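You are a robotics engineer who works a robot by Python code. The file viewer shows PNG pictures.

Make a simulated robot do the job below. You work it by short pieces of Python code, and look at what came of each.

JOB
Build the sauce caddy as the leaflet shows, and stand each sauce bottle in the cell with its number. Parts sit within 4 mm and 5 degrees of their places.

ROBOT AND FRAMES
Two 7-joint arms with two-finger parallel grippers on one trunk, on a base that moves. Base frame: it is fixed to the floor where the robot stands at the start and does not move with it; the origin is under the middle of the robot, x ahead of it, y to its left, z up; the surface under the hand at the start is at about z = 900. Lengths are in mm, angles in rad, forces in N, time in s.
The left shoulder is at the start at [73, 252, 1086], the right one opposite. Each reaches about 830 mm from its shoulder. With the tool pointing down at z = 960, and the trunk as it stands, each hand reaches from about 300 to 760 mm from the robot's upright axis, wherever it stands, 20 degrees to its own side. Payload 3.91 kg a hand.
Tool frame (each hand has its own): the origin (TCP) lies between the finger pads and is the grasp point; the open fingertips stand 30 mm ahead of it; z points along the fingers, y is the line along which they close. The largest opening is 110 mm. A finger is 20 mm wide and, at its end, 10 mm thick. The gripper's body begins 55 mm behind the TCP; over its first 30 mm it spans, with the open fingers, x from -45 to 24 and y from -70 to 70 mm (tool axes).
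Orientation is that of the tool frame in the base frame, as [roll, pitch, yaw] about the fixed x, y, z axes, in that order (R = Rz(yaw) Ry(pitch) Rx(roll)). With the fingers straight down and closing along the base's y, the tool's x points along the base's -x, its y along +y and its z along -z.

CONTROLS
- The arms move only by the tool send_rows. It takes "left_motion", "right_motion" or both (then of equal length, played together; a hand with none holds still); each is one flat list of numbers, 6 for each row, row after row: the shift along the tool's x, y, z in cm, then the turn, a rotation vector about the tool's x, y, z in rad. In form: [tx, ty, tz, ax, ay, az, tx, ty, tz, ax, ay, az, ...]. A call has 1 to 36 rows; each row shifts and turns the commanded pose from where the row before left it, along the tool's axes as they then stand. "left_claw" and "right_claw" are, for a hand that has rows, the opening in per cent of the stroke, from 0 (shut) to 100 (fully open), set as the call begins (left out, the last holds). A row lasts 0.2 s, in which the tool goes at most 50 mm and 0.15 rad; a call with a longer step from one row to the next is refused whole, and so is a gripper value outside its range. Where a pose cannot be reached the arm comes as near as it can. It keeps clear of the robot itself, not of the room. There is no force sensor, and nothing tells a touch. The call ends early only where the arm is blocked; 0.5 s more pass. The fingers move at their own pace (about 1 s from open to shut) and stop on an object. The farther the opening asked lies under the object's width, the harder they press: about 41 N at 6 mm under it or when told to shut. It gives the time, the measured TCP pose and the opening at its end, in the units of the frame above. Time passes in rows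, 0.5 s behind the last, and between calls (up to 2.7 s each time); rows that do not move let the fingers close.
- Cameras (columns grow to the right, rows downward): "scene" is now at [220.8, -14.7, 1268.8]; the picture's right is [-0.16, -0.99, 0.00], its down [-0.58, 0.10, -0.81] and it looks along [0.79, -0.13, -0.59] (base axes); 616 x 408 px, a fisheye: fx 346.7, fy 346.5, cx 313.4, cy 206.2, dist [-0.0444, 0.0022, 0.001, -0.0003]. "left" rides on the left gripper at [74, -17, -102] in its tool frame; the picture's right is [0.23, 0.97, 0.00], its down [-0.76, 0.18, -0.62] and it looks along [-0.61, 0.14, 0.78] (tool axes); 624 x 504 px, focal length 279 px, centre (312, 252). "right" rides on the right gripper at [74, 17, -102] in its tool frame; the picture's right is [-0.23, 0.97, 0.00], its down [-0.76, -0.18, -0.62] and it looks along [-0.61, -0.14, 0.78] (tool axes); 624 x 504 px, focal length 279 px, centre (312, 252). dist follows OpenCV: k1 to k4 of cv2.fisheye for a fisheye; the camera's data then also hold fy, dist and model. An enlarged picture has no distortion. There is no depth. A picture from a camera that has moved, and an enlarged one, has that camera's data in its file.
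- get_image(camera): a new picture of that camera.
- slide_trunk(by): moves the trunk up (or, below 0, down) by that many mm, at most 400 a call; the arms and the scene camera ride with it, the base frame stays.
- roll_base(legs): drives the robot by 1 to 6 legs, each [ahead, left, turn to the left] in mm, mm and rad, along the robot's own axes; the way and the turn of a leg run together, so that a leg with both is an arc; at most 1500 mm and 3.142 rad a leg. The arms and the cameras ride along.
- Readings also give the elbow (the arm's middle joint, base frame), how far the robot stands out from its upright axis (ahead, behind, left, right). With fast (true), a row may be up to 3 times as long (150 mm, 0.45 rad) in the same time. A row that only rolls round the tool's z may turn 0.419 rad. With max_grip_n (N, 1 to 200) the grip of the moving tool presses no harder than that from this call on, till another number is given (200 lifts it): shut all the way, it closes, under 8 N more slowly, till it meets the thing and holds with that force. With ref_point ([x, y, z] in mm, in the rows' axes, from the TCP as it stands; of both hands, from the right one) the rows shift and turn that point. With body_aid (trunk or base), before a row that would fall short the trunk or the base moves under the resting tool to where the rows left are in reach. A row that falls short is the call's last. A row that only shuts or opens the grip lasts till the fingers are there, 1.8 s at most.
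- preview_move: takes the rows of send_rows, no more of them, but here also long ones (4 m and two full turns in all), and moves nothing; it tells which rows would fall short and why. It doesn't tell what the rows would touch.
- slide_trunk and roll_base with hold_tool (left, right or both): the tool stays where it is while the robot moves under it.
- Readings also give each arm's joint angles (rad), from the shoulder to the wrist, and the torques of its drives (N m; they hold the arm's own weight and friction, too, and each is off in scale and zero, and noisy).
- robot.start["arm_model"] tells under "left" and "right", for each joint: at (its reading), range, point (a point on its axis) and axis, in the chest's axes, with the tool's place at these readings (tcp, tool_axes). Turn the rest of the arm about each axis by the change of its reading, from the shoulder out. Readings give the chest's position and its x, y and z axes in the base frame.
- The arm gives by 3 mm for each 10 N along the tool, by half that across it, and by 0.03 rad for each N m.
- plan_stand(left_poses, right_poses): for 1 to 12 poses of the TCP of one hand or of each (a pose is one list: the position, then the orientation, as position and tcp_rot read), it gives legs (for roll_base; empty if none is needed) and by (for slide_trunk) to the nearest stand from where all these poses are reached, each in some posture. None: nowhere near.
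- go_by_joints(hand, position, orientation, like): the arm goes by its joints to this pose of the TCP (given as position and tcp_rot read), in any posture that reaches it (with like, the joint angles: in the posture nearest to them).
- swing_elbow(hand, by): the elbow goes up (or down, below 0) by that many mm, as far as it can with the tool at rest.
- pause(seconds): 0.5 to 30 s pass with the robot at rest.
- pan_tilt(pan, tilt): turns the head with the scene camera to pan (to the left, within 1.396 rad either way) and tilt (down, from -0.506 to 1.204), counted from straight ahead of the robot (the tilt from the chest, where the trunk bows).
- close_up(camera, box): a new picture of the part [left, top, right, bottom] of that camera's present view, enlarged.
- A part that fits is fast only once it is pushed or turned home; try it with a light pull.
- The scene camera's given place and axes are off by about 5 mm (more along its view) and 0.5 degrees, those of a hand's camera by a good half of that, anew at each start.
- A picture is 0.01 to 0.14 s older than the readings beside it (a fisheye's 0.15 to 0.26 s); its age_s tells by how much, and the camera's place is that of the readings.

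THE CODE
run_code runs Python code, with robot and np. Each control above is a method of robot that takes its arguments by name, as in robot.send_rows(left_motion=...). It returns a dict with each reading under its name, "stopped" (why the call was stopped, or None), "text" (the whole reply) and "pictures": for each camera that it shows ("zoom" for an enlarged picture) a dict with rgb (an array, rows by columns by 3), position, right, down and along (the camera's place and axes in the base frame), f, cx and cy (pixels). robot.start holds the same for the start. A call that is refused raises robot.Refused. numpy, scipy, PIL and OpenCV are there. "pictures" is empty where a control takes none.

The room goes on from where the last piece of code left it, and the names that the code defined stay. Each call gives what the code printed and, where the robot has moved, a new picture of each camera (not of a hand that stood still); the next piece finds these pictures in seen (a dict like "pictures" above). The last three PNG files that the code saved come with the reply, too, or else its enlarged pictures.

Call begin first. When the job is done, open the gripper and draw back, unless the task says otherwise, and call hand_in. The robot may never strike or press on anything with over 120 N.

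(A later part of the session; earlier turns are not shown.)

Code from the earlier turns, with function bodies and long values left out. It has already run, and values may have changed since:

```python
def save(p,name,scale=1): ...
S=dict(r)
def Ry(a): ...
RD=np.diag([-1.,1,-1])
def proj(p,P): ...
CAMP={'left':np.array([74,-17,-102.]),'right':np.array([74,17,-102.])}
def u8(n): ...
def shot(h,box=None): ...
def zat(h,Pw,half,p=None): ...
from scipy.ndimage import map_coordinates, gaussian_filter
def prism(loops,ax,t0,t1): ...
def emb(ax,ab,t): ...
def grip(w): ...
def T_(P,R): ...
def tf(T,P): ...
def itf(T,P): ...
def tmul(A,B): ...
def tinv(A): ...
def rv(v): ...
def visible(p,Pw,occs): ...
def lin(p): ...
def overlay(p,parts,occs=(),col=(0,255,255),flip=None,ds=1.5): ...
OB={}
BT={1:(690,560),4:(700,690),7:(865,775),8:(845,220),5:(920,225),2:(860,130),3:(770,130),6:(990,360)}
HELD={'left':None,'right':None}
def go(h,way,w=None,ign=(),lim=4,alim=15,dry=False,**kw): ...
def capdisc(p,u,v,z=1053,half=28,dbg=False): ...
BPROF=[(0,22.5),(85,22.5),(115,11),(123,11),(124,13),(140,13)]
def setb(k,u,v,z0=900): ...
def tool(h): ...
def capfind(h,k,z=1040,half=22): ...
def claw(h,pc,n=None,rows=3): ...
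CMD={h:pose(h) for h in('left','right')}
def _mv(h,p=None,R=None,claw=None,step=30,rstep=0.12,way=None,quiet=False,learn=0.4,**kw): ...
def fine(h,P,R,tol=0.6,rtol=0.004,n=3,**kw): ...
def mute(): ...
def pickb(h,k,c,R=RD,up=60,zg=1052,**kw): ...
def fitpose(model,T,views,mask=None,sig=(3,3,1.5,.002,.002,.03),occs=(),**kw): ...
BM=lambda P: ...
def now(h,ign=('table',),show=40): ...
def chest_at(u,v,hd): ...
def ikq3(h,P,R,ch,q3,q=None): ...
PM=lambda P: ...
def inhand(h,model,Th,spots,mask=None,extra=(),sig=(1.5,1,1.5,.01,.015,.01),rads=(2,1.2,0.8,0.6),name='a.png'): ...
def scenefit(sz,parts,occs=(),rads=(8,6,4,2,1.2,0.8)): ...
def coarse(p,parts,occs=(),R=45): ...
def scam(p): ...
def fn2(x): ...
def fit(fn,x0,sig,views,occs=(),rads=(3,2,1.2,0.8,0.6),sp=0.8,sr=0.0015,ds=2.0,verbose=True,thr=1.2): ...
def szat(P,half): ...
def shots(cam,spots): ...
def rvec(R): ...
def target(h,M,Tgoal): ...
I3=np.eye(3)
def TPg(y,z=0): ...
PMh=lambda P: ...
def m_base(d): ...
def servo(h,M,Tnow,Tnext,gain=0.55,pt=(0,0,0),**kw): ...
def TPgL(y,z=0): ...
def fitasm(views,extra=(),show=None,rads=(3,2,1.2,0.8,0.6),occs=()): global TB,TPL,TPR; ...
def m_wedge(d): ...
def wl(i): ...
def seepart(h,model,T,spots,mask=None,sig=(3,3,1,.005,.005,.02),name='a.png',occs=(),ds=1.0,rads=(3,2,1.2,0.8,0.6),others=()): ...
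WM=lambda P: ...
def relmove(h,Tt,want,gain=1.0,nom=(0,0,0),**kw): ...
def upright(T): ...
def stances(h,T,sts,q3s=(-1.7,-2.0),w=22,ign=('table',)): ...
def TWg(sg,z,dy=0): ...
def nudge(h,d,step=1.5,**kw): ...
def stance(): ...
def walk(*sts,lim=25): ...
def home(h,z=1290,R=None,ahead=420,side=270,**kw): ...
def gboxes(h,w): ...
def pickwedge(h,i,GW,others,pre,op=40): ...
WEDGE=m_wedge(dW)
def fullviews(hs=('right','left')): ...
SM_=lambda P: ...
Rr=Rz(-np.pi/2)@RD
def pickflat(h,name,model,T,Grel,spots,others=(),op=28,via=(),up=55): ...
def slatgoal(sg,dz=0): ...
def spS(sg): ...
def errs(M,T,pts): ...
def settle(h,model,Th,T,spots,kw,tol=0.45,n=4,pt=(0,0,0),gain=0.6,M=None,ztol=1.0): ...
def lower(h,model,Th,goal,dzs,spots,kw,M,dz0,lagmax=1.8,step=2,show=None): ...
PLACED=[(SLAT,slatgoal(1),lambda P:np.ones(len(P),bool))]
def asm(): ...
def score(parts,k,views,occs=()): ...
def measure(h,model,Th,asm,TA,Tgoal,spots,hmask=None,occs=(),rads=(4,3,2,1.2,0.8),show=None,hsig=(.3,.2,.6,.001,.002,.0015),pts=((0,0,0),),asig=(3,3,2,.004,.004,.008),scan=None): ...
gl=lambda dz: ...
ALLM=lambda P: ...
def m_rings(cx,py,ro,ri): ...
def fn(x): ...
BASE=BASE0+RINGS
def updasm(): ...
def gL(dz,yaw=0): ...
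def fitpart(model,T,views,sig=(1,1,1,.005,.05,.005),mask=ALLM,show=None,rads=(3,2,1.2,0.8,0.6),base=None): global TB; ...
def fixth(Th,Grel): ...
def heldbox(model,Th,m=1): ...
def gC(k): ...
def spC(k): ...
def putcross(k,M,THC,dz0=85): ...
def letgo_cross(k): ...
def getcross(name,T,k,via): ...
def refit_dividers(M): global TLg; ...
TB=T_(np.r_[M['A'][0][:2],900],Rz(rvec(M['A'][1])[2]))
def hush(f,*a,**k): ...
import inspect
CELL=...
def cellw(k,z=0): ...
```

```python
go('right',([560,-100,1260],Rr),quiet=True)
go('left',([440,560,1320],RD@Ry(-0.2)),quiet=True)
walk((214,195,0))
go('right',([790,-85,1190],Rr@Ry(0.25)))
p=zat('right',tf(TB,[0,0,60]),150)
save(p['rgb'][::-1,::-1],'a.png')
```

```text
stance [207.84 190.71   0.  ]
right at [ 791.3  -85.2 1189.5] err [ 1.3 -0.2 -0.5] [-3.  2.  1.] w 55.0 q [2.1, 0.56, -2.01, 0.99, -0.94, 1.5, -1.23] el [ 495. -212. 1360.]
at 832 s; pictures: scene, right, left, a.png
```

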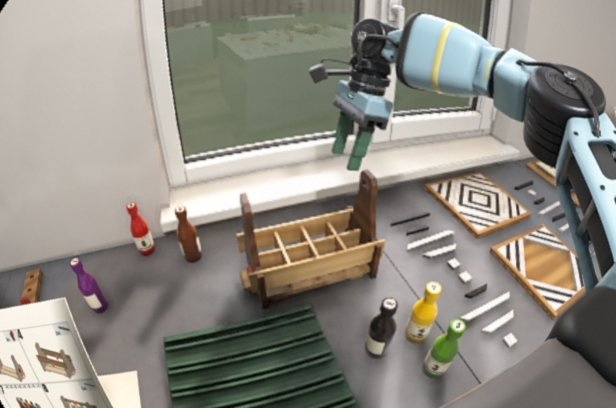

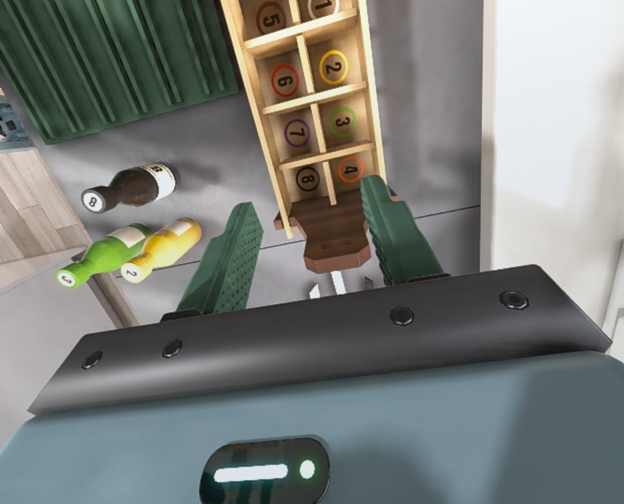

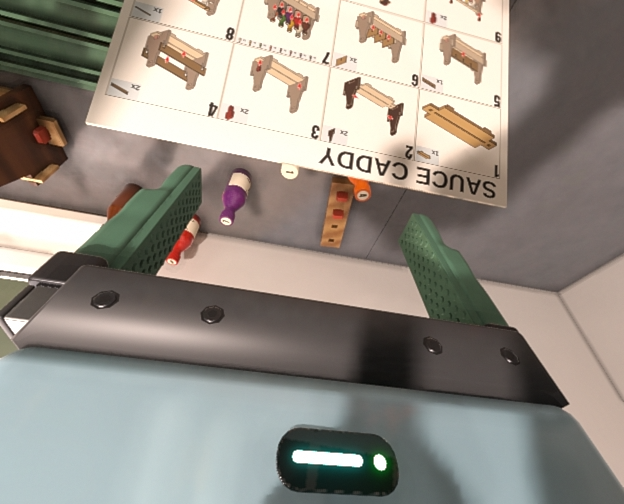

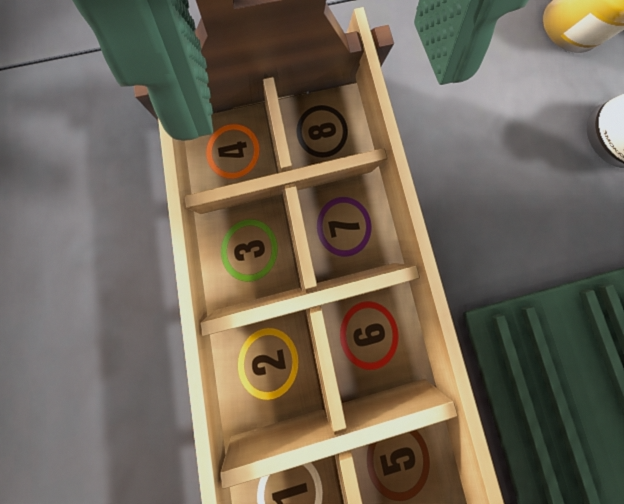

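```python
print(type(BASE),type(grip(20)),type(WEDGE),len(WEDGE)); print(WEDGE); print([type(x) for x in PLACED[0]])
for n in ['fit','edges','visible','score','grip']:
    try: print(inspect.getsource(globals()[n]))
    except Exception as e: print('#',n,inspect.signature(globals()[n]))
```

```text
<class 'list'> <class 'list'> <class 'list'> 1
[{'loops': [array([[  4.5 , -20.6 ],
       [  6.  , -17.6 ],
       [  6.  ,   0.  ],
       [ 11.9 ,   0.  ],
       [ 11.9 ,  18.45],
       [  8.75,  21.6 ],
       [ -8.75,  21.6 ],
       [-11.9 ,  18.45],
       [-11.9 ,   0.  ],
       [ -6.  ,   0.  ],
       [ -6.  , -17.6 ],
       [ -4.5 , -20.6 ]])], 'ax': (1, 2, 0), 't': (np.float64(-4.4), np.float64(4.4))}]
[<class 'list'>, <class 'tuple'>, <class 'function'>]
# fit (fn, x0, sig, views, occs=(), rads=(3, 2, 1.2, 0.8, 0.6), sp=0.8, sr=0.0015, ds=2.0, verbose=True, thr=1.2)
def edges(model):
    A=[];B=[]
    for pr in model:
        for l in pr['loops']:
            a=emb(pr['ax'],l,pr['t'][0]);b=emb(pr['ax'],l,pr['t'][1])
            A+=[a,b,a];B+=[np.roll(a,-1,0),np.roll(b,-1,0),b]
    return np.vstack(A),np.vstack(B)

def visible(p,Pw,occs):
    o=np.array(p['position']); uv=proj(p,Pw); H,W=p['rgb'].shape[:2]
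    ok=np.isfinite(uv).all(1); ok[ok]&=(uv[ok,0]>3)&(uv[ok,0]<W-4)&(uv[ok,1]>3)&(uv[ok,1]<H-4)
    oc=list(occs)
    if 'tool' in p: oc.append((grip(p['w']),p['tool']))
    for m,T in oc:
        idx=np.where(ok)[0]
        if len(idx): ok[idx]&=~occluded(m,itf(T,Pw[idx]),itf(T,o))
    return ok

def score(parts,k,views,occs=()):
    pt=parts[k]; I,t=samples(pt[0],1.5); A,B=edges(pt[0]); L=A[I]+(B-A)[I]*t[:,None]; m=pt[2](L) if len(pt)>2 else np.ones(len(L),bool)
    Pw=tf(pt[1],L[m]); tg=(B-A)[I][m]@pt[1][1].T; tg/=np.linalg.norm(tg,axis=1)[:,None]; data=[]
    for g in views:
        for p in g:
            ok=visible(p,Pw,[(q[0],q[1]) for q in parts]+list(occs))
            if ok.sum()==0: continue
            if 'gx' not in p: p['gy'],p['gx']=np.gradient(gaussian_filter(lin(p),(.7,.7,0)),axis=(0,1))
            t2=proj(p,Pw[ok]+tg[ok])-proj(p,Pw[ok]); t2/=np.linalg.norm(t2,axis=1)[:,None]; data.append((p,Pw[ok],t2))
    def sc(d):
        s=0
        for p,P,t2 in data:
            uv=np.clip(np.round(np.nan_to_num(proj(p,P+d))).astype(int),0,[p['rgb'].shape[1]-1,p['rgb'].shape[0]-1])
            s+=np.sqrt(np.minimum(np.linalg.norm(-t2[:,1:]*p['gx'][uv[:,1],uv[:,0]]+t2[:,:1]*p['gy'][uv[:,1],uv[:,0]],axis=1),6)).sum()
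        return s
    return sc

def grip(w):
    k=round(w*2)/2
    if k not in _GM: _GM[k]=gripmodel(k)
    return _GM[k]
at 832 s; pictures: none, as the robot has not moved
```

```python
def ngon(r,n=16): a=np.linspace(0,2*np.pi,n+1)[:-1]; return np.c_[r*np.cos(a),r*np.sin(a)]
BOT=[prism([ngon(23.5)],(0,1,2),0,92),prism([ngon(19)],(0,1,2),92,106),prism([ngon(14)],(0,1,2),106,141)]
print(emb((0,1,2),np.array([[1.,2]]),3))
def botcurves(p,Tb,r=22.5,zs=np.arange(3,82,1.5)):
    o=itf(Tb,np.array(p['position'])); d=np.hypot(o[0],o[1]); a0=np.arctan2(o[1],o[0]); da=np.arccos(min(r/d,1))
    L=[np.c_[np.full(len(zs),r*np.cos(a0+s*da)),np.full(len(zs),r*np.sin(a0+s*da)),zs] for s in(1,-1)]
    a=np.linspace(a0-da,a0+da,50); L.append(np.c_[r*np.cos(a),r*np.sin(a),0*a+0.5])
    a=np.linspace(0,2*np.pi,60); L.append(np.c_[9*np.cos(a),9*np.sin(a),0*a+140])
    return L
def drawbot(im,p,Tb,col=(255,0,255)):
    for L in botcurves(p,Tb):
        uv=np.round(np.nan_to_num(proj(p,tf(Tb,L)),nan=-1)).astype(int); ok=(uv[:,0]>=0)&(uv[:,0]<im.shape[1])&(uv[:,1]>=0)&(uv[:,1]<im.shape[0])
        im[uv[ok,1],uv[ok,0]]=col
    return im
def hoverb(h,k,R,pre=(),op=48,z=1110):
    go(h,list(pre)+[([*BT[k],z],R)],claw=op,quiet=True); c,p=capfind(h,k); return c,p
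c,p=hoverb('right',2,Rr,pre=[([700,-120,1200],Rr),([565,-144,1170],Rr)])
Tb=T_([c[0],c[1],900],I3); q=zat('right',[c[0],c[1],990],70)
save(np.hstack([drawbot(x['rgb'].copy(),x,Tb) for x in(p,q)]),'a.png')
```

```text
[[1. 2. 3.]]
cap 2 [ 562.67 -144.84 1040.  ] 9.0 12.2
at 835 s; pictures: scene, right, a.png
```

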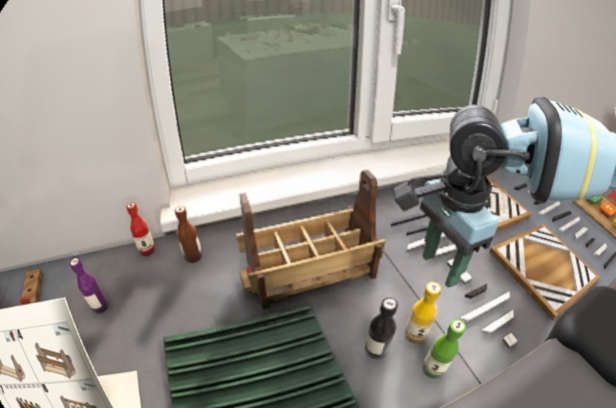

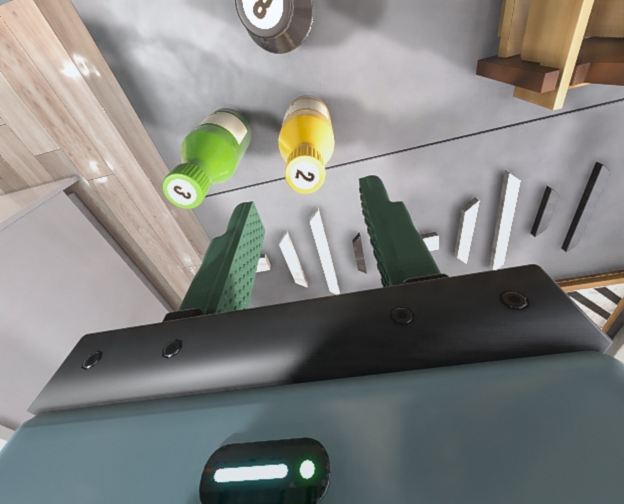

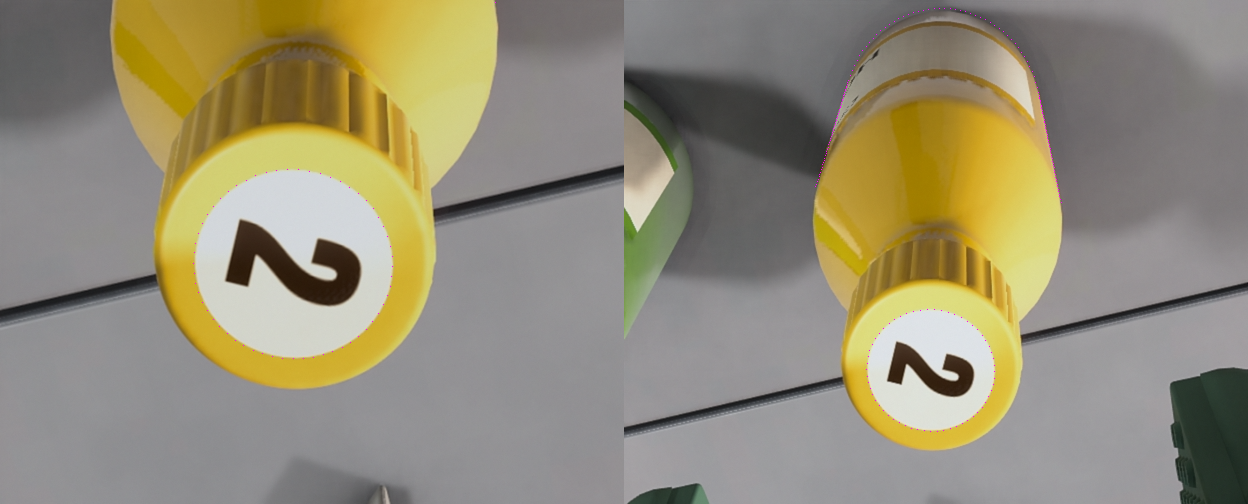

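```python
BH={}
def bpose(c0,c1):
    z=(c1-c0)/np.linalg.norm(c1-c0); x=np.array([1.,0,0]); x=x-z*(x@z); x/=np.linalg.norm(x); return (c0,np.c_[x,np.cross(z,x),z])
def botinhand(h,Th,name='a.png',rng=5):
    p0=shot(h); Tb=tmul(p0['tool'],Th); p=zat(h,tf(Tb,[0,0,65]),75,p0); Tt=p['tool']
    gy,gx=np.gradient(gaussian_filter(lin(p),(.9,.9,0)),axis=(0,1))
    def sc(T,idx):
        s=0
        for i in idx:
            L=tf(tmul(Tt,T),botcurves(p,tmul(Tt,T))[i]); ok=visible(p,L,[])
            uv=proj(p,L); t=np.gradient(uv,axis=0); t/=np.linalg.norm(t,axis=1)[:,None]; uv=uv[ok]; t=t[ok]
            if len(uv)==0: continue
            g=np.stack([-t[:,1]*map_coordinates(gx[...,c],uv.T[::-1],order=1)+t[:,0]*map_coordinates(gy[...,c],uv.T[::-1],order=1) for c in range(3)],-1)
            s+=np.sqrt(np.minimum(np.linalg.norm(g,axis=1),8)).sum()
        return s
    c0=Th[0].copy(); c1=tf(Th,[0,0,140])
    G=[(a,b) for a in np.arange(-2,2.01,.25) for b in np.arange(-1,1.01,.25)]
    d=G[np.argmax([sc(bpose(c0,c1+[a,b,0]),[3]) for a,b in G])]; c1=c1+[*d,0]; c0=c0+[*d,0]
    G=[(a,b) for a in np.arange(-rng,rng+.01,.5) for b in np.arange(-3,3.01,.5)]
    e=G[np.argmax([sc(bpose(c0+[a,b,0],c1),[0,1,2]) for a,b in G])]; c0=c0+[*e,0]
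    T=bpose(c0,c1); print('cap shift',np.round(d,2),'bottom shift',np.round(e,2),'cap',c1.round(1),'bottom',c0.round(1))
    im=drawbot(p['rgb'].copy(),p,tmul(Tt,T))
    if name: save(im,name)
    return T,im
from scipy.ndimage import map_coordinates
def pick2(h,k,c,R,up=60,**kw):
    zg=1052; setb(k,c[0],c[1]); G=np.array([c[0],c[1],zg])
    go(h,(G+[0,0,25],R),quiet=True,**kw); fine(h,G+[0,0,25],R,n=1)
    go(h,(G,R),step=12,**kw); claw(h,0,30); Tt=tool(h)
    assert 22<S[h+'_width']<28
    c1=itf(Tt,[c[0],c[1],1040]); c0=itf(Tt,[c[0],c[1],900]); c1[1]=0; c0[1]=0
    del OB['b%d'%k]; HELD[h]=([-23,-23,10],[23,23,150])
    go(h,(G+[0,0,up],R),step=15,ign=('table',),quiet=True,**kw)
    return bpose(c0,c1)
Th=pick2('right',2,c,Rr); print(Th[0])
Th,_=botinhand('right',Th)
```

```text
fine err [-1.8   0.49  0.32] [ 4.7 -1.2 -2.1]
near {'b2/finger': 13}
right at [ 562.7 -145.5 1052.2] err [ 0.1 -0.7  0.2] [ 5. -0. -3.] w 53.1 q [2.15, 1.2, -2.15, 2.14, -1.52, 1.35, -0.68] el [ 349. -361. 1309.]
right width 24.8
[ -0.     0.   152.16]
cap shift [-0.25  0.25] bottom shift [-0.5 -0.5] cap [ 0.4  0.2 12.2] bottom [ -0.8  -0.2 152.2]
at 841 s; pictures: scene, right, a.png
```

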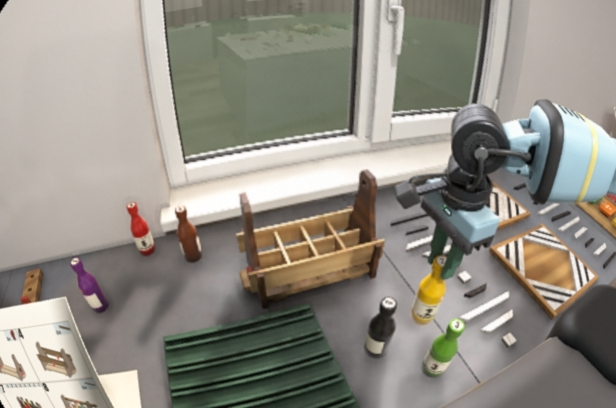

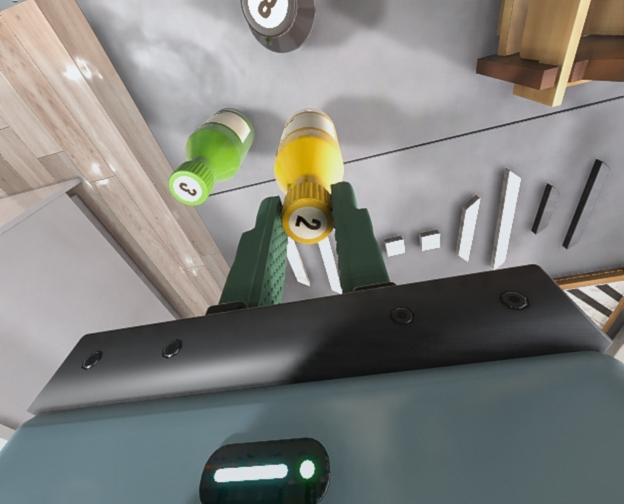

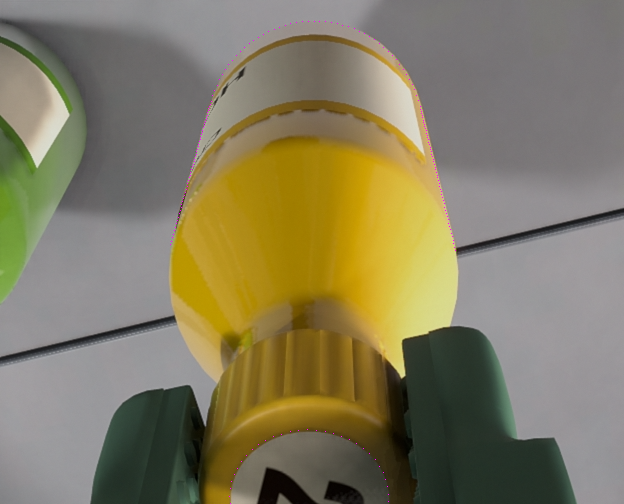

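```python
INB=[]
def bocc(A): return [(BOT,tmul(A,T_([*CELL[k],24.2],I3))) for k in INB]
def seecell(h,k,Th,A0=None,name='a.png',rads=(4,3,2,1.2,0.8)):
    A0=TB if A0 is None else A0; x,y=CELL[k]
    g=shots(h,[(tf(A0,[x,y,85]),75),(tf(A0,[0,y*0.6,85]),150)]); Tt=g[0]['tool']
    for p in g: p['sp']=(1e-3,1e-6)
    oc=([(BOT,tmul(Tt,Th))] if Th is not None else [])+bocc(A0)
    def f(x_):
        A=(A0[0]+x_[:3],rv(x_[3:])@A0[1]); return [(m,tmul(A,T),mk) for m,T,mk in asm()]
    x_,sd,vw=fit(f,np.zeros(6),(3,3,1.5,.003,.003,.008),[g],occs=oc,rads=rads,verbose=False,ds=3)
    A=(A0[0]+x_[:3],rv(x_[3:])@A0[1]); ims=[overlay(q,f(x_),oc,flip=False,ds=2) for q in vw[0]]
    out=dict(A=A,Tt=Tt)
    if Th is not None:
        B=tmul(Tt,Th); rel=tmul(tinv(A),B); out['e0']=rel[0]-[x,y,24.2]; out['e1']=tf(rel,[0,0,140])-[x,y,164.2]
        ims=[drawbot(im,q,B) for im,q in zip(ims,vw[0])]
        print('asm d',(A[0]-TB[0]).round(1),(rvec(A[1]@TB[1].T)*1000).round(0),'foot',out['e0'].round(1),'cap',out['e1'].round(1))
    if name: save(np.hstack([im[::-1,::-1] for im in ims]),name)
    else: mute()
    return out
def overcell(h,k,Th,R,via,zc=1228,**kw):
    P=cellw(k); off=(R@Th[0])[:2]
    go(h,[(np.r_[CMD[h][0][:2],zc],None)]+[(np.r_[v,zc],R) for v in via]+[(np.r_[P[:2]-off,zc],R)],quiet=True,**kw)
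    go(h,(np.r_[P[:2]-off,1156],R),step=20,**kw)
overcell('right',2,Th,Rr,[(660,10)])
M=seecell('right',2,Th)
```

```text
near {'pl0/held': 12}
right at [ 825.8   15.6 1155.5] err [ 0.1  0.5 -0.5] [-3.  0. -2.] w 24.8 q [1.98, 0.2, -1.95, 0.71, -1.16, 1.57, -1.11] el [ 541.  -96. 1335.]
asm d [ 0.1 -0.7 -0.4] [11. -0. -2.] foot [-0.   2.  79.2] cap [ 0.7  5.1 79.2]
at 847 s; pictures: scene, right, a.png
```

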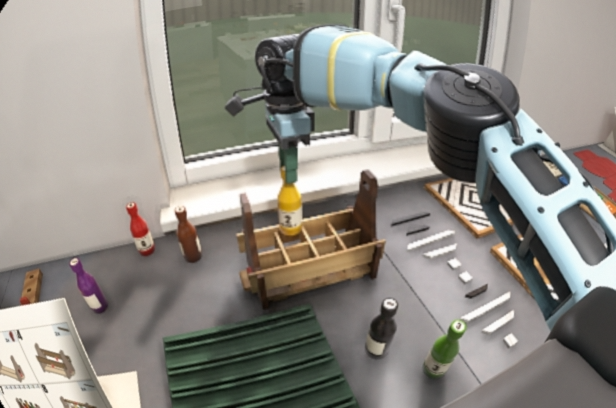

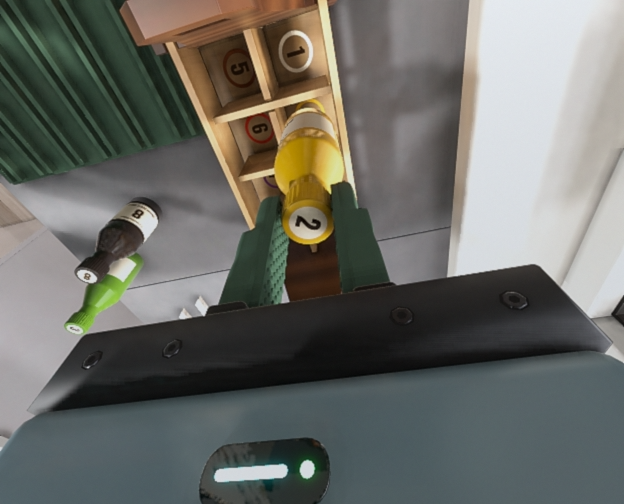

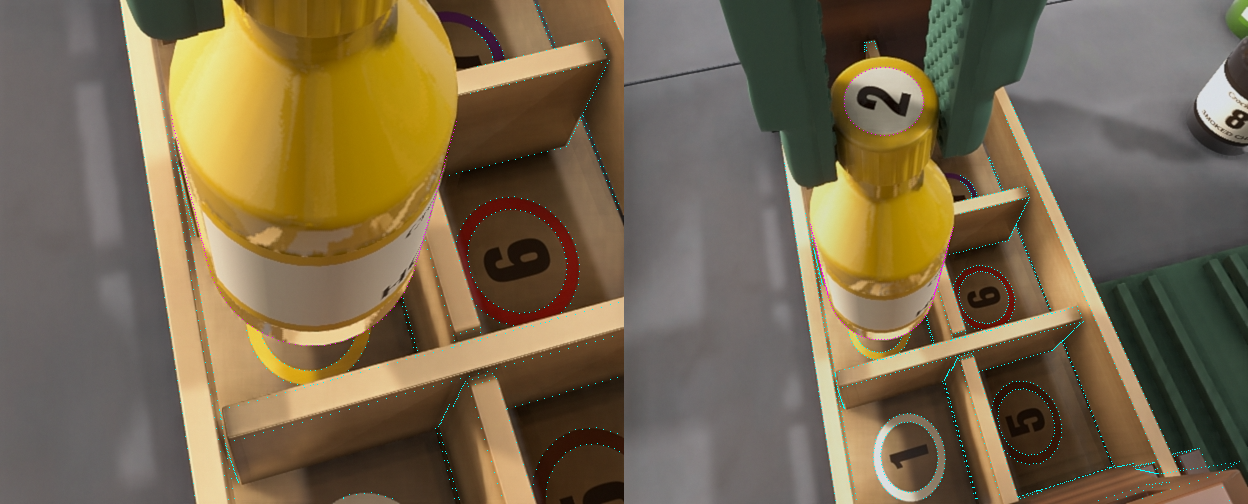

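```python
def stepb(h,k,M,Th,dz,gain=0.7,step=6):
    """bring foot to height dz above the cell floor"""
    Tt=M['Tt']; B=tmul(Tt,Th); zt=0.6*np.array([0,0,1.])+0.4*M['A'][1][:,2]; zt/=np.linalg.norm(zt)
    Rc=rv(gain*np.cross(B[1][:,2],zt)); P,R=CMD[h]; e=M['e0']
    d=M['A'][1]@np.array([-gain*e[0],-gain*e[1],0]); d[2]=dz-e[2]
    foot=P+R@Th[0]+d; R2=Rc@R
    return _mv(h,foot-R2@Th[0],R2,step=step,learn=0,quiet=True)
stepb('right',2,M,Th,65)
M=seecell('right',2,Th)
```

```text
asm d [ 0.  -1.1  0.5] [10. -1. -3.] foot [ 1.   0.1 65. ] cap [ 1.2  2.1 65. ]
at 848 s; pictures: scene, right, a.png
```

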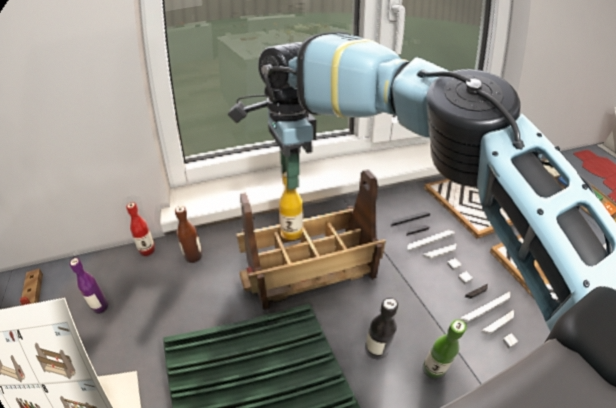

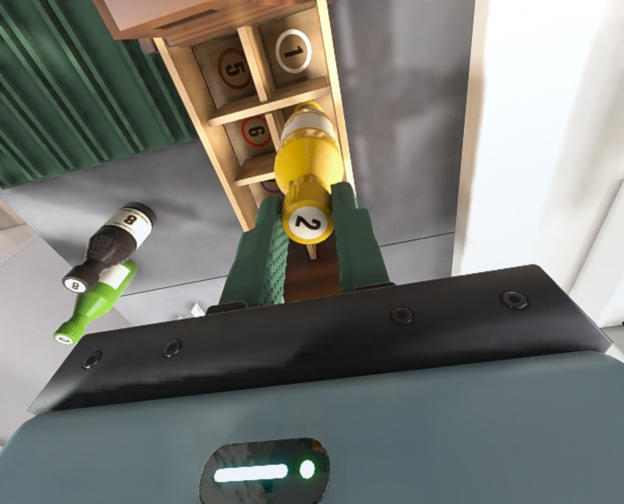

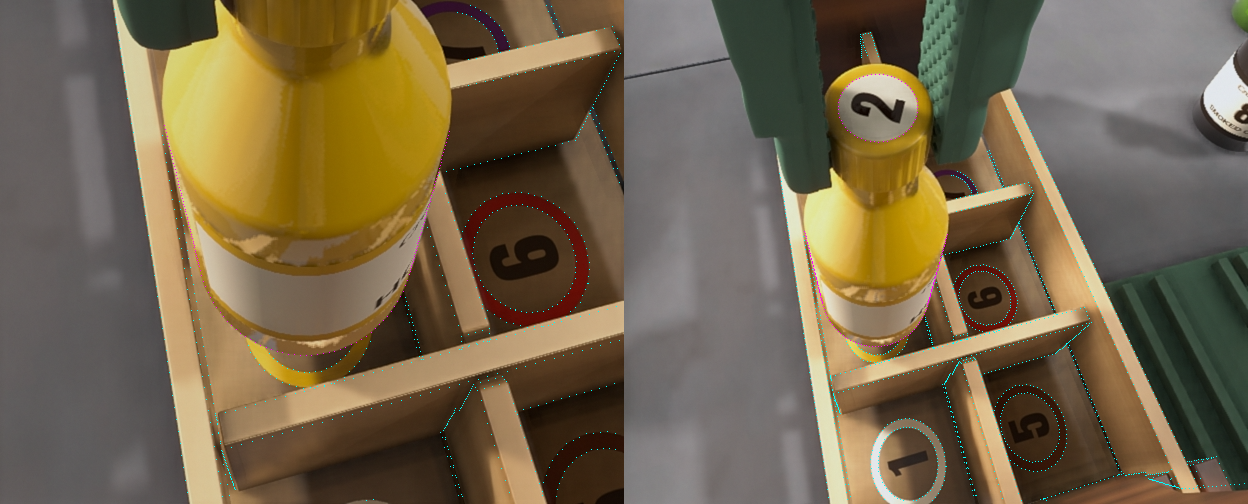

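```python
stepb('right',2,M,Th,48,gain=0.5,step=4)
M=seecell('right',2,Th,name=None); print(CMD['right'][0],tool('right')[0])
Th2,_=botinhand('right',Th,name=None)
stepb('right',2,M,Th,6,gain=0.5,step=8)
M=seecell('right',2,Th); print(CMD['right'][0],tool('right')[0])
```

```text
asm d [-0.6 -0.5  1.1] [11. -2. -5.] foot [ 0.2  0.3 47.5] cap [ 0.2  1.3 47.5]
[ 824.75   11.53 1124.59] [ 824.52   12.06 1125.4 ]
cap shift [0. 0.] bottom shift [0. 0.] cap [ 0.4  0.2 12.2] bottom [ -0.8  -0.2 152.2]
asm d [-1.  -1.1 -0.3] [13. -3. -8.] foot [0.3 1.1 6.6] cap [0.6 2.4 6.6]
[ 824.74   11.36 1083.05] [ 824.35   12.71 1083.12]
at 851 s; pictures: scene, right, m.png, a.png
```

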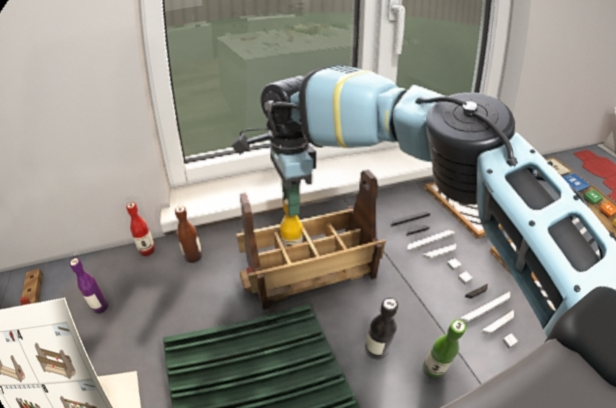

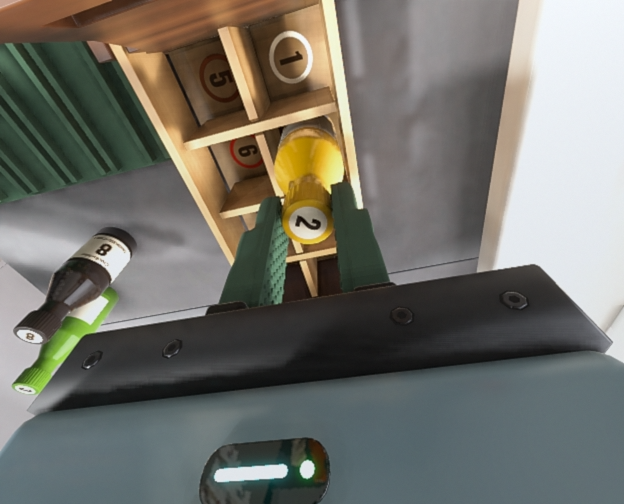

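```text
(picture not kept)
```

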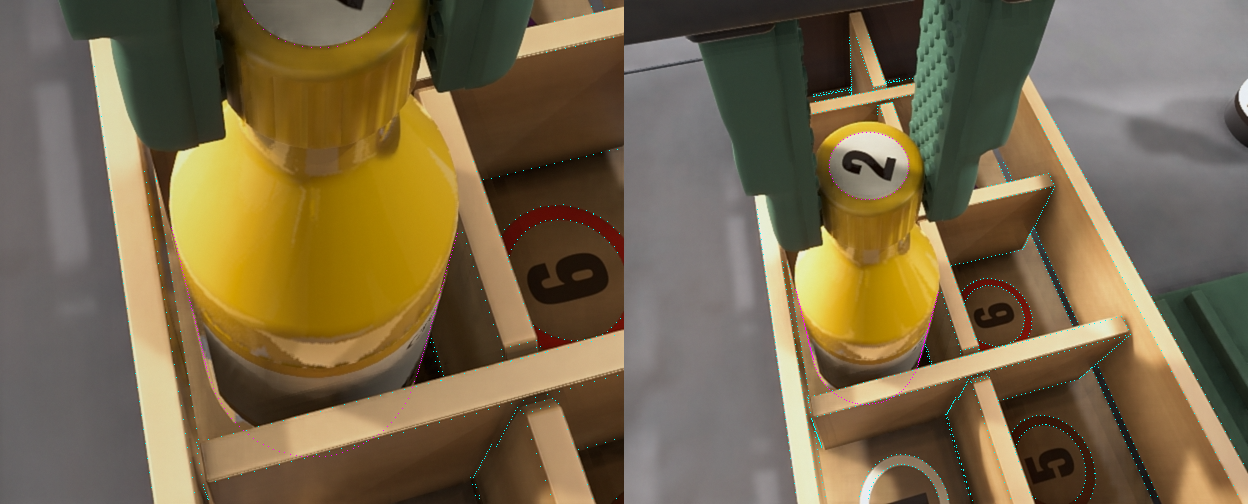

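```python
def dropb(h,k,M,Th,op=36,up=60):
    stepb(h,k,M,Th,-0.9,gain=0.6,step=2.5); print('down',CMD[h][0].round(1),tool(h)[0].round(1))
    claw(h,op,rows=4); HELD[h]=None; INB.append(k); P=cellw(k); setb(k,P[0],P[1],924.2)
    _mv(h,CMD[h][0]+[0,0,25],step=8,learn=0,quiet=True); _mv(h,CMD[h][0]+[0,0,up-25],step=20,quiet=True)
def checkb(h,k,name='a.png'):
    M=seecell(h,k,None,name=None); A=M['A']; P=tf(A,[*CELL[k],164.2]); p=zat(h,P,45); c,r_,sc=capdisc(p,P[0],P[1],z=P[2],half=20)
    print('bottle',k,'cap off',(itf(A,c)[:2]-CELL[k]).round(1),r_,round(sc,1))
    q=zat(h,tf(A,[*CELL[k],110]),90); save(drawbot(q['rgb'].copy(),q,tmul(A,T_([*CELL[k],24.2],I3)))[::-1,::-1],name)
dropb('right',2,M,Th); checkb('right',2)
```

```text
down [ 824.6   10.5 1075.6] [ 825.5   11.3 1076.8]
right width 39.9
bottle 2 cap off [1.8 2. ] 9.0 12.2
at 856 s; pictures: scene, right, m.png, a.png
```

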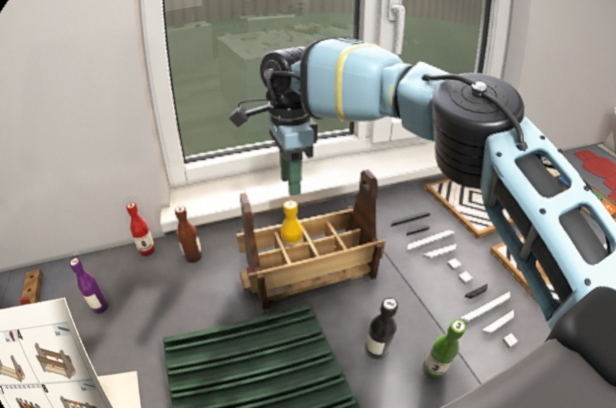

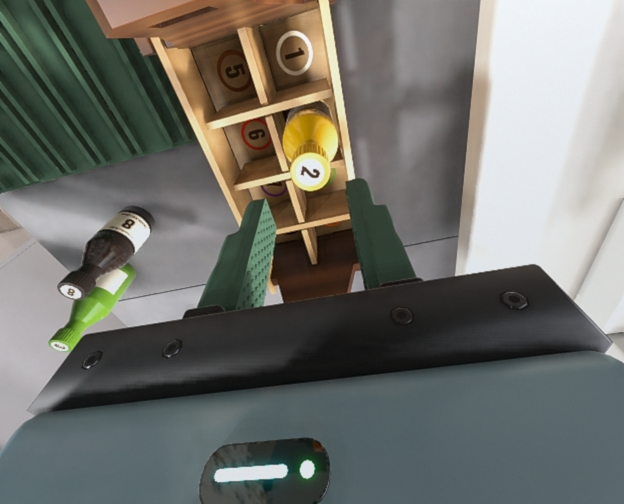

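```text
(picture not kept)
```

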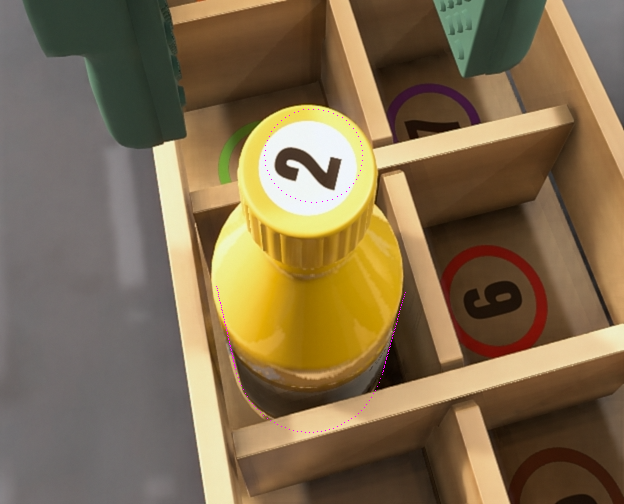

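```python
def putb(h,k,Th,M,op=36):
    for i in range(3):
        stepb(h,k,M,Th,74 if i==0 else 73); M=seecell(h,k,Th,name=None)
        if np.abs(M['e0'][:2]).max()<1.3: break
    else: raise RuntimeError('not centred')
    stepb(h,k,M,Th,48,gain=0.5,step=4); M=seecell(h,k,Th,name=None)
    assert abs(M['e0'][2]-48)<2.5 and np.abs(M['e0'][:2]).max()<2.5
    T2,_=botinhand(h,Th,name=None); assert np.linalg.norm(T2[0]-Th[0])<2.5
    stepb(h,k,M,Th,7,gain=0.5,step=8); M=seecell(h,k,Th,name='b.png')
    assert abs(M['e0'][2]-7)<2.5
    dropb(h,k,M,Th,op=op); checkb(h,k)
go('right',[([826,12,1170],Rr),([650,-60,1170],Rr)],quiet=True)
c,p=hoverb('right',3,Rr,pre=[([500,-136,1150],Rr)])
Th=pick2('right',3,c,Rr); Th,_=botinhand('right',Th)
```

```text
cap 3 [ 480.83 -137.59 1040.  ] 9.0 12.2
near {'b3/finger': 15}
fine err [ 0.51  0.52 -0.14] [-0.3  2.4  2.1]
near {'b3/finger': 13}
right at [ 481.1 -138.8 1051.3] err [ 0.3 -1.2 -0.7] [0. 0. 2.] w 52.8 q [2.15, 1.4, -2.13, 2.43, -1.6, 1.44, -0.56] el [ 296. -379. 1279.]
right width 25.0
cap shift [-0.75  0.25] bottom shift [-3.5  0. ] cap [ 0.4  0.2 11.4] bottom [ -3.1   0.2 151.4]
at 866 s; pictures: scene, right, a.png
```

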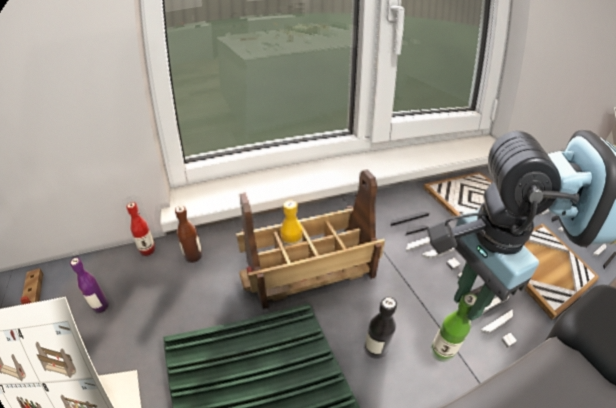

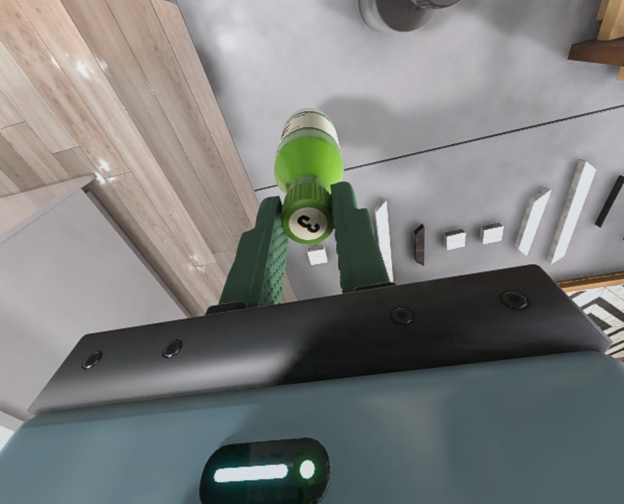

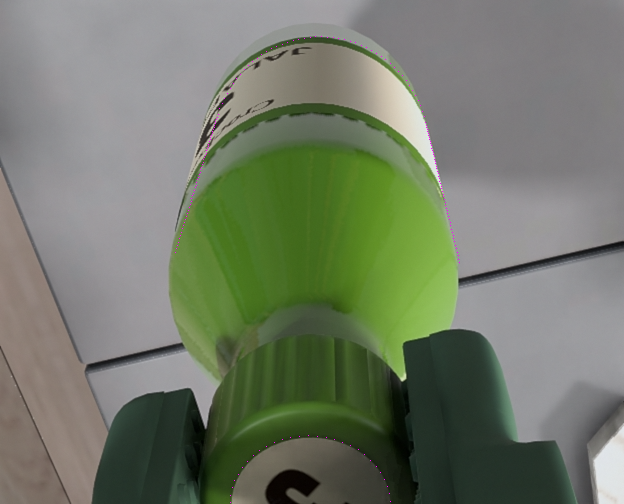

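```python
_bih=botinhand
def botinhand(h,Th,name='a.png',rng=1.5): return _bih(h,Th,name,rng)
Th=bpose(np.array([0.0,0,151.4]),np.array([0.4,0.2,11.4])); Th,im=botinhand('right',Th,name='b.png')
overcell('right',3,Th,Rr,[(600,-100),(700,-44)])
M=seecell('right',3,Th)
```

```text
cap shift [0. 0.] bottom shift [-0.5  0. ] cap [ 0.4  0.2 11.4] bottom [ -0.5   0.  151.4]
near {'pl0/held': 12, 'b2/held': 12}
right at [ 826.2  -42.7 1157.6] err [0.1 0.3 1.6] [-1. -1.  2.] w 25.0 q [1.96, 0.32, -1.88, 0.76, -1.24, 1.59, -1.17] el [ 529. -137. 1331.]
asm d [ 0.  -1.1  1.1] [ 8.  0. -4.] foot [ 0.3  2.3 81.1] cap [ 0.3  4.4 81.1]
at 872 s; pictures: scene, right, b.png, a.png
```

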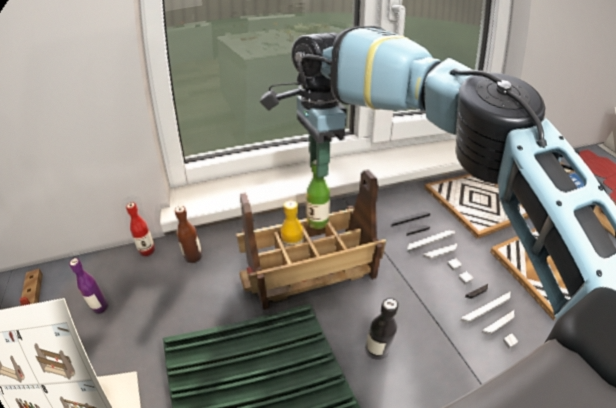

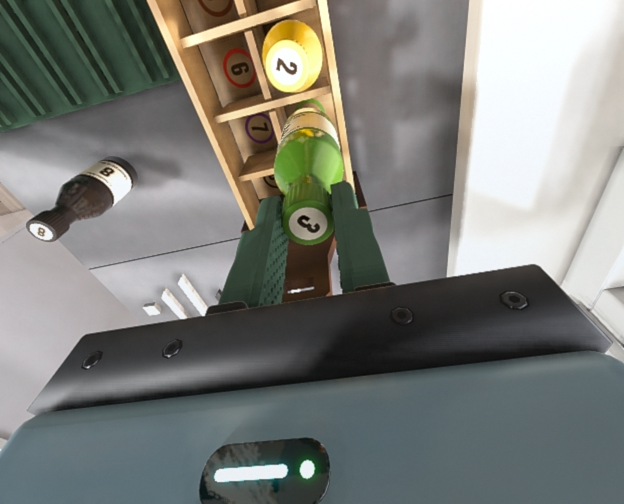

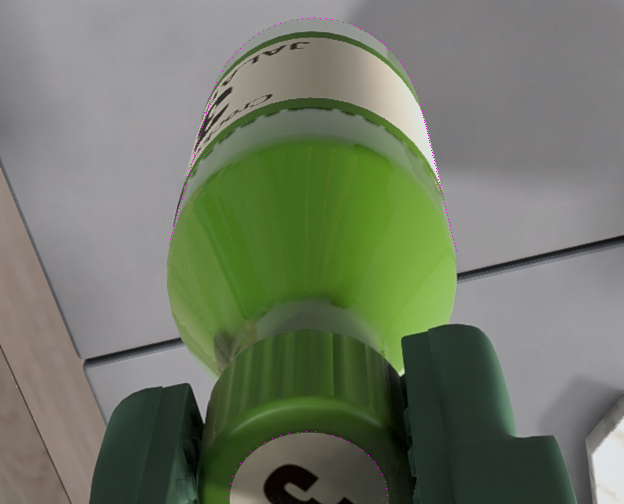

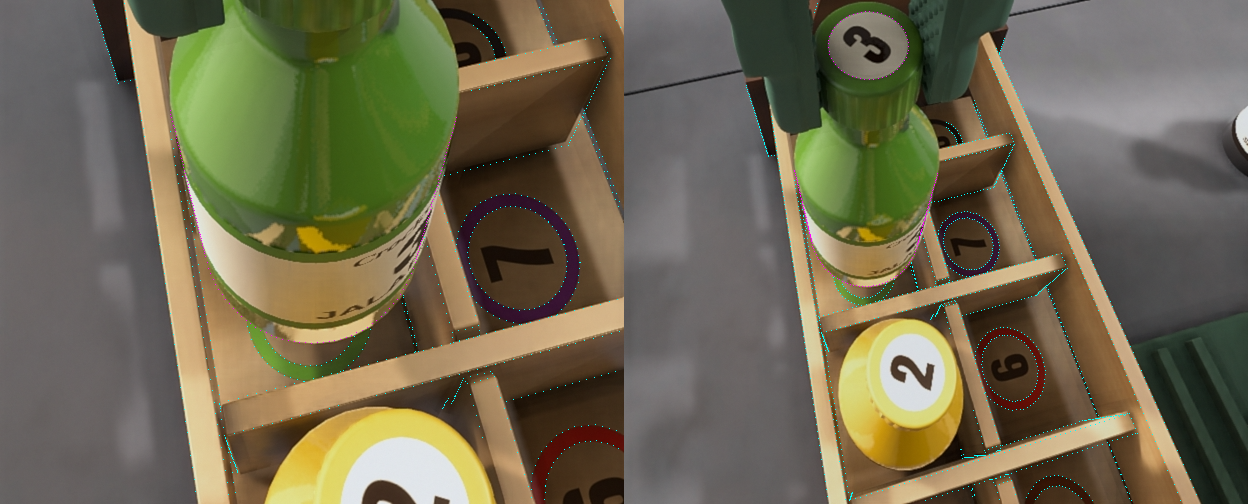

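```python
putb('right',3,Th,M)
```

```text
asm d [-0.6 -1.4  0.5] [ 9.  1. -5.] foot [ 0.8  0.8 73.3] cap [ 0.4  1.9 73.3]
asm d [-0.4 -0.9 -0.5] [10.  0. -3.] foot [ 0.2  0.8 48.4] cap [-0.2  1.8 48.4]
cap shift [-0.25  0.  ] bottom shift [0.5 0. ] cap [ 0.1  0.2 11.4] bottom [ -0.2   0.  151.4]
asm d [-0.  -1.1  0.4] [ 8.  1. -6.] foot [ 0.2 -0.5  6.6] cap [-0.2  0.3  6.6]
down [ 825.8  -46.4 1075.4] [ 825.8  -45.4 1076.3]
right width 39.7
bottle 3 cap off [1.  2.4] 9.0 12.2
at 881 s; pictures: scene, right, b.png, m.png, a.png
```

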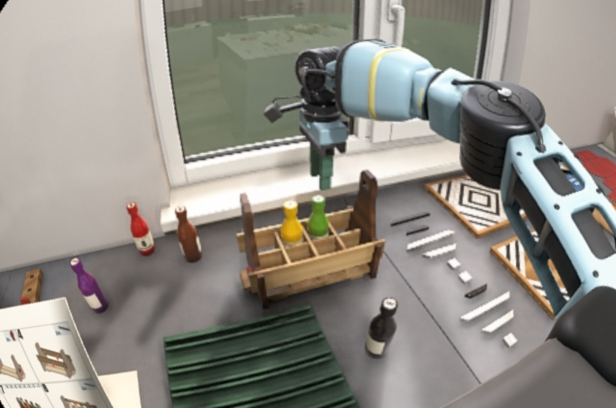

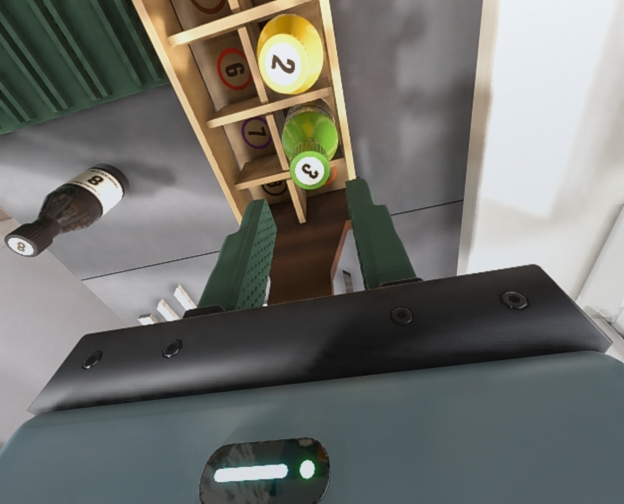

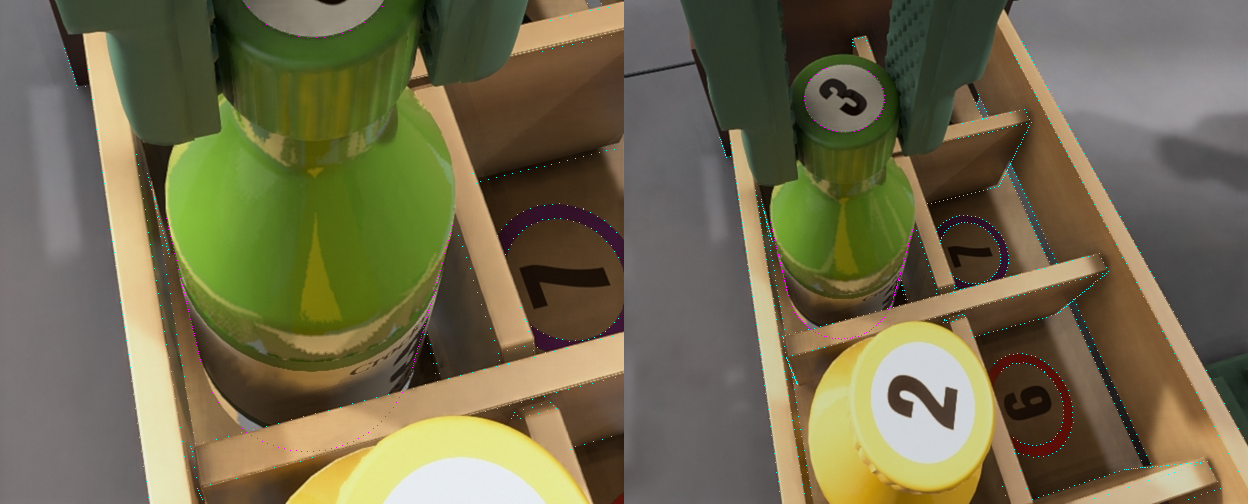

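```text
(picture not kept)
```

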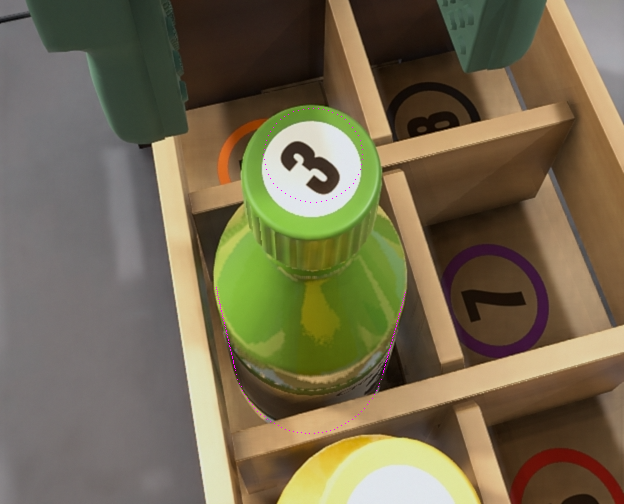

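```python
go('right',[([826,-44,1160],Rr),([650,-60,1160],Rr)],quiet=True)
c,p=hoverb('right',8,Rr,pre=[([570,-60,1140],Rr)])
Th=pick2('right',8,c,Rr); Th,_=botinhand('right',Th,name='b.png')
overcell('right',8,Th,Rr,[(680,-100)],zc=1180)
M=seecell('right',8,Th)
```

```text
cap 8 [ 563.61  -60.84 1040.  ] 9.0 12.2
fine err [-0.12  0.86  0.81] [-0.8 -2.   2.2]
near {'b8/finger': 13}
right at [ 563.7  -61.6 1051.1] err [ 0.1 -0.8 -0.9] [-0.  1. -6.] w 52.9 q [2.07, 0.98, -2.06, 2.18, -1.5, 1.31, -0.42] el [ 413. -320. 1320.]
right width 24.7
cap shift [-0.25  0.25] bottom shift [-1.  -0.5] cap [ 0.5  0.2 11.4] bottom [ -0.5  -0.2 151.4]
Traceback (most recent call last):
  File "code143", line 4, in <module>
    overcell('right',8,Th,Rr,[(680,-100)],zc=1180)
    ~~~~~~~~^^^^^^^^^^^^^^^^^^^^^^^^^^^^^^^^^^^^^^
  File "code136", line 22, in overcell
    go(h,[(np.r_[CMD[h][0][:2],zc],None)]+[(np.r_[v,zc],R) for v in via]+[(np.r_[P[:2]-off,zc],R)],quiet=True,**kw)
    ~~^^^^^^^^^^^^^^^^^^^^^^^^^^^^^^^^^^^^^^^^^^^^^^^^^^^^^^^^^^^^^^^^^^^^^^^^^^^^^^^^^^^^^^^^^^^^^^^^^^^^^^^^^^^^^
  File "code33", line 7, in go
    if bad: raise RuntimeError('clearance %s'%bad)
            ^^^^^^^^^^^^^^^^^^^^^^^^^^^^^^^^^^^^^^
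RuntimeError: clearance {('panelR', 'held'): 4}
at 890 s; pictures: scene, right, b.png
```

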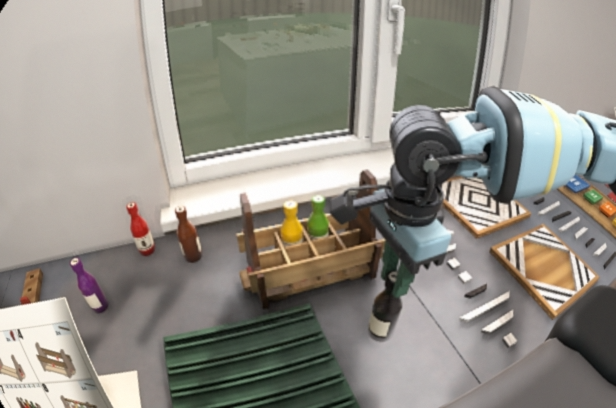

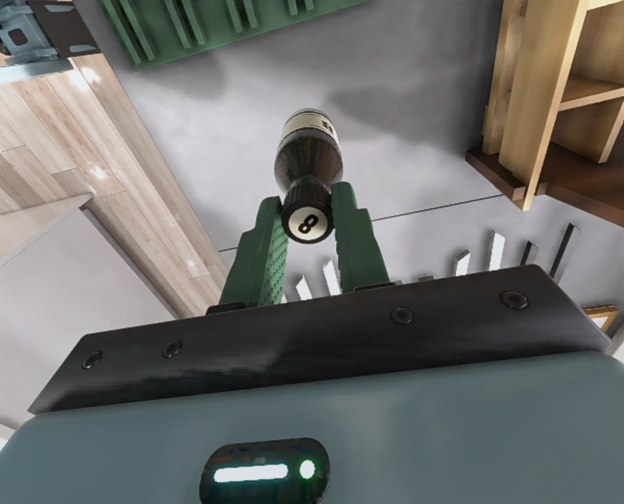

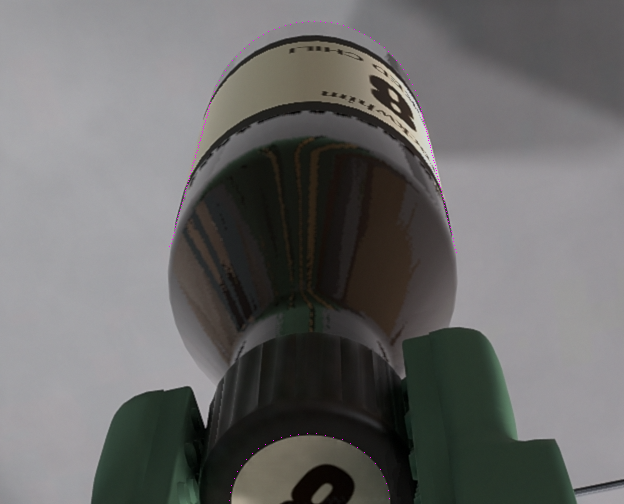

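```python
def overcell(h,k,Th,R,via,zc=1228,**kw):
    x,y=CELL[k]; P=tf(TB,[x,np.clip(y,-82,82),0]); Ph=tf(TB,[x,np.clip(y,-76,76),0]); off=(R@Th[0])[:2]
    go(h,[(np.r_[CMD[h][0][:2],zc],None)]+[(np.r_[v,zc],R) for v in via]+[(np.r_[Ph[:2]-off,zc],R)],quiet=True,**kw)
    go(h,(np.r_[P[:2]-off,1156],R),step=15,**kw)
overcell('right',8,Th,Rr,[(680,-90)],zc=1180)
M=seecell('right',8,Th)
```

```text
near {'panelR/held': 15}
near {'panelR/held': 9, 'pl1/held': 12}
right at [ 768.   -96.9 1155.8] err [-1.1 -0.2 -0.2] [0. 1. 2.] w 24.7 q [2.04, 0.62, -1.91, 1.2, -1.27, 1.55, -1.04] el [ 487. -231. 1343.]
asm d [-1.1 -1.1  1.1] [ 7. -1. -3.] foot [ 0.2  6.5 79.6] cap [ 1.   8.5 79.6]
at 894 s; pictures: scene, right, a.png
```

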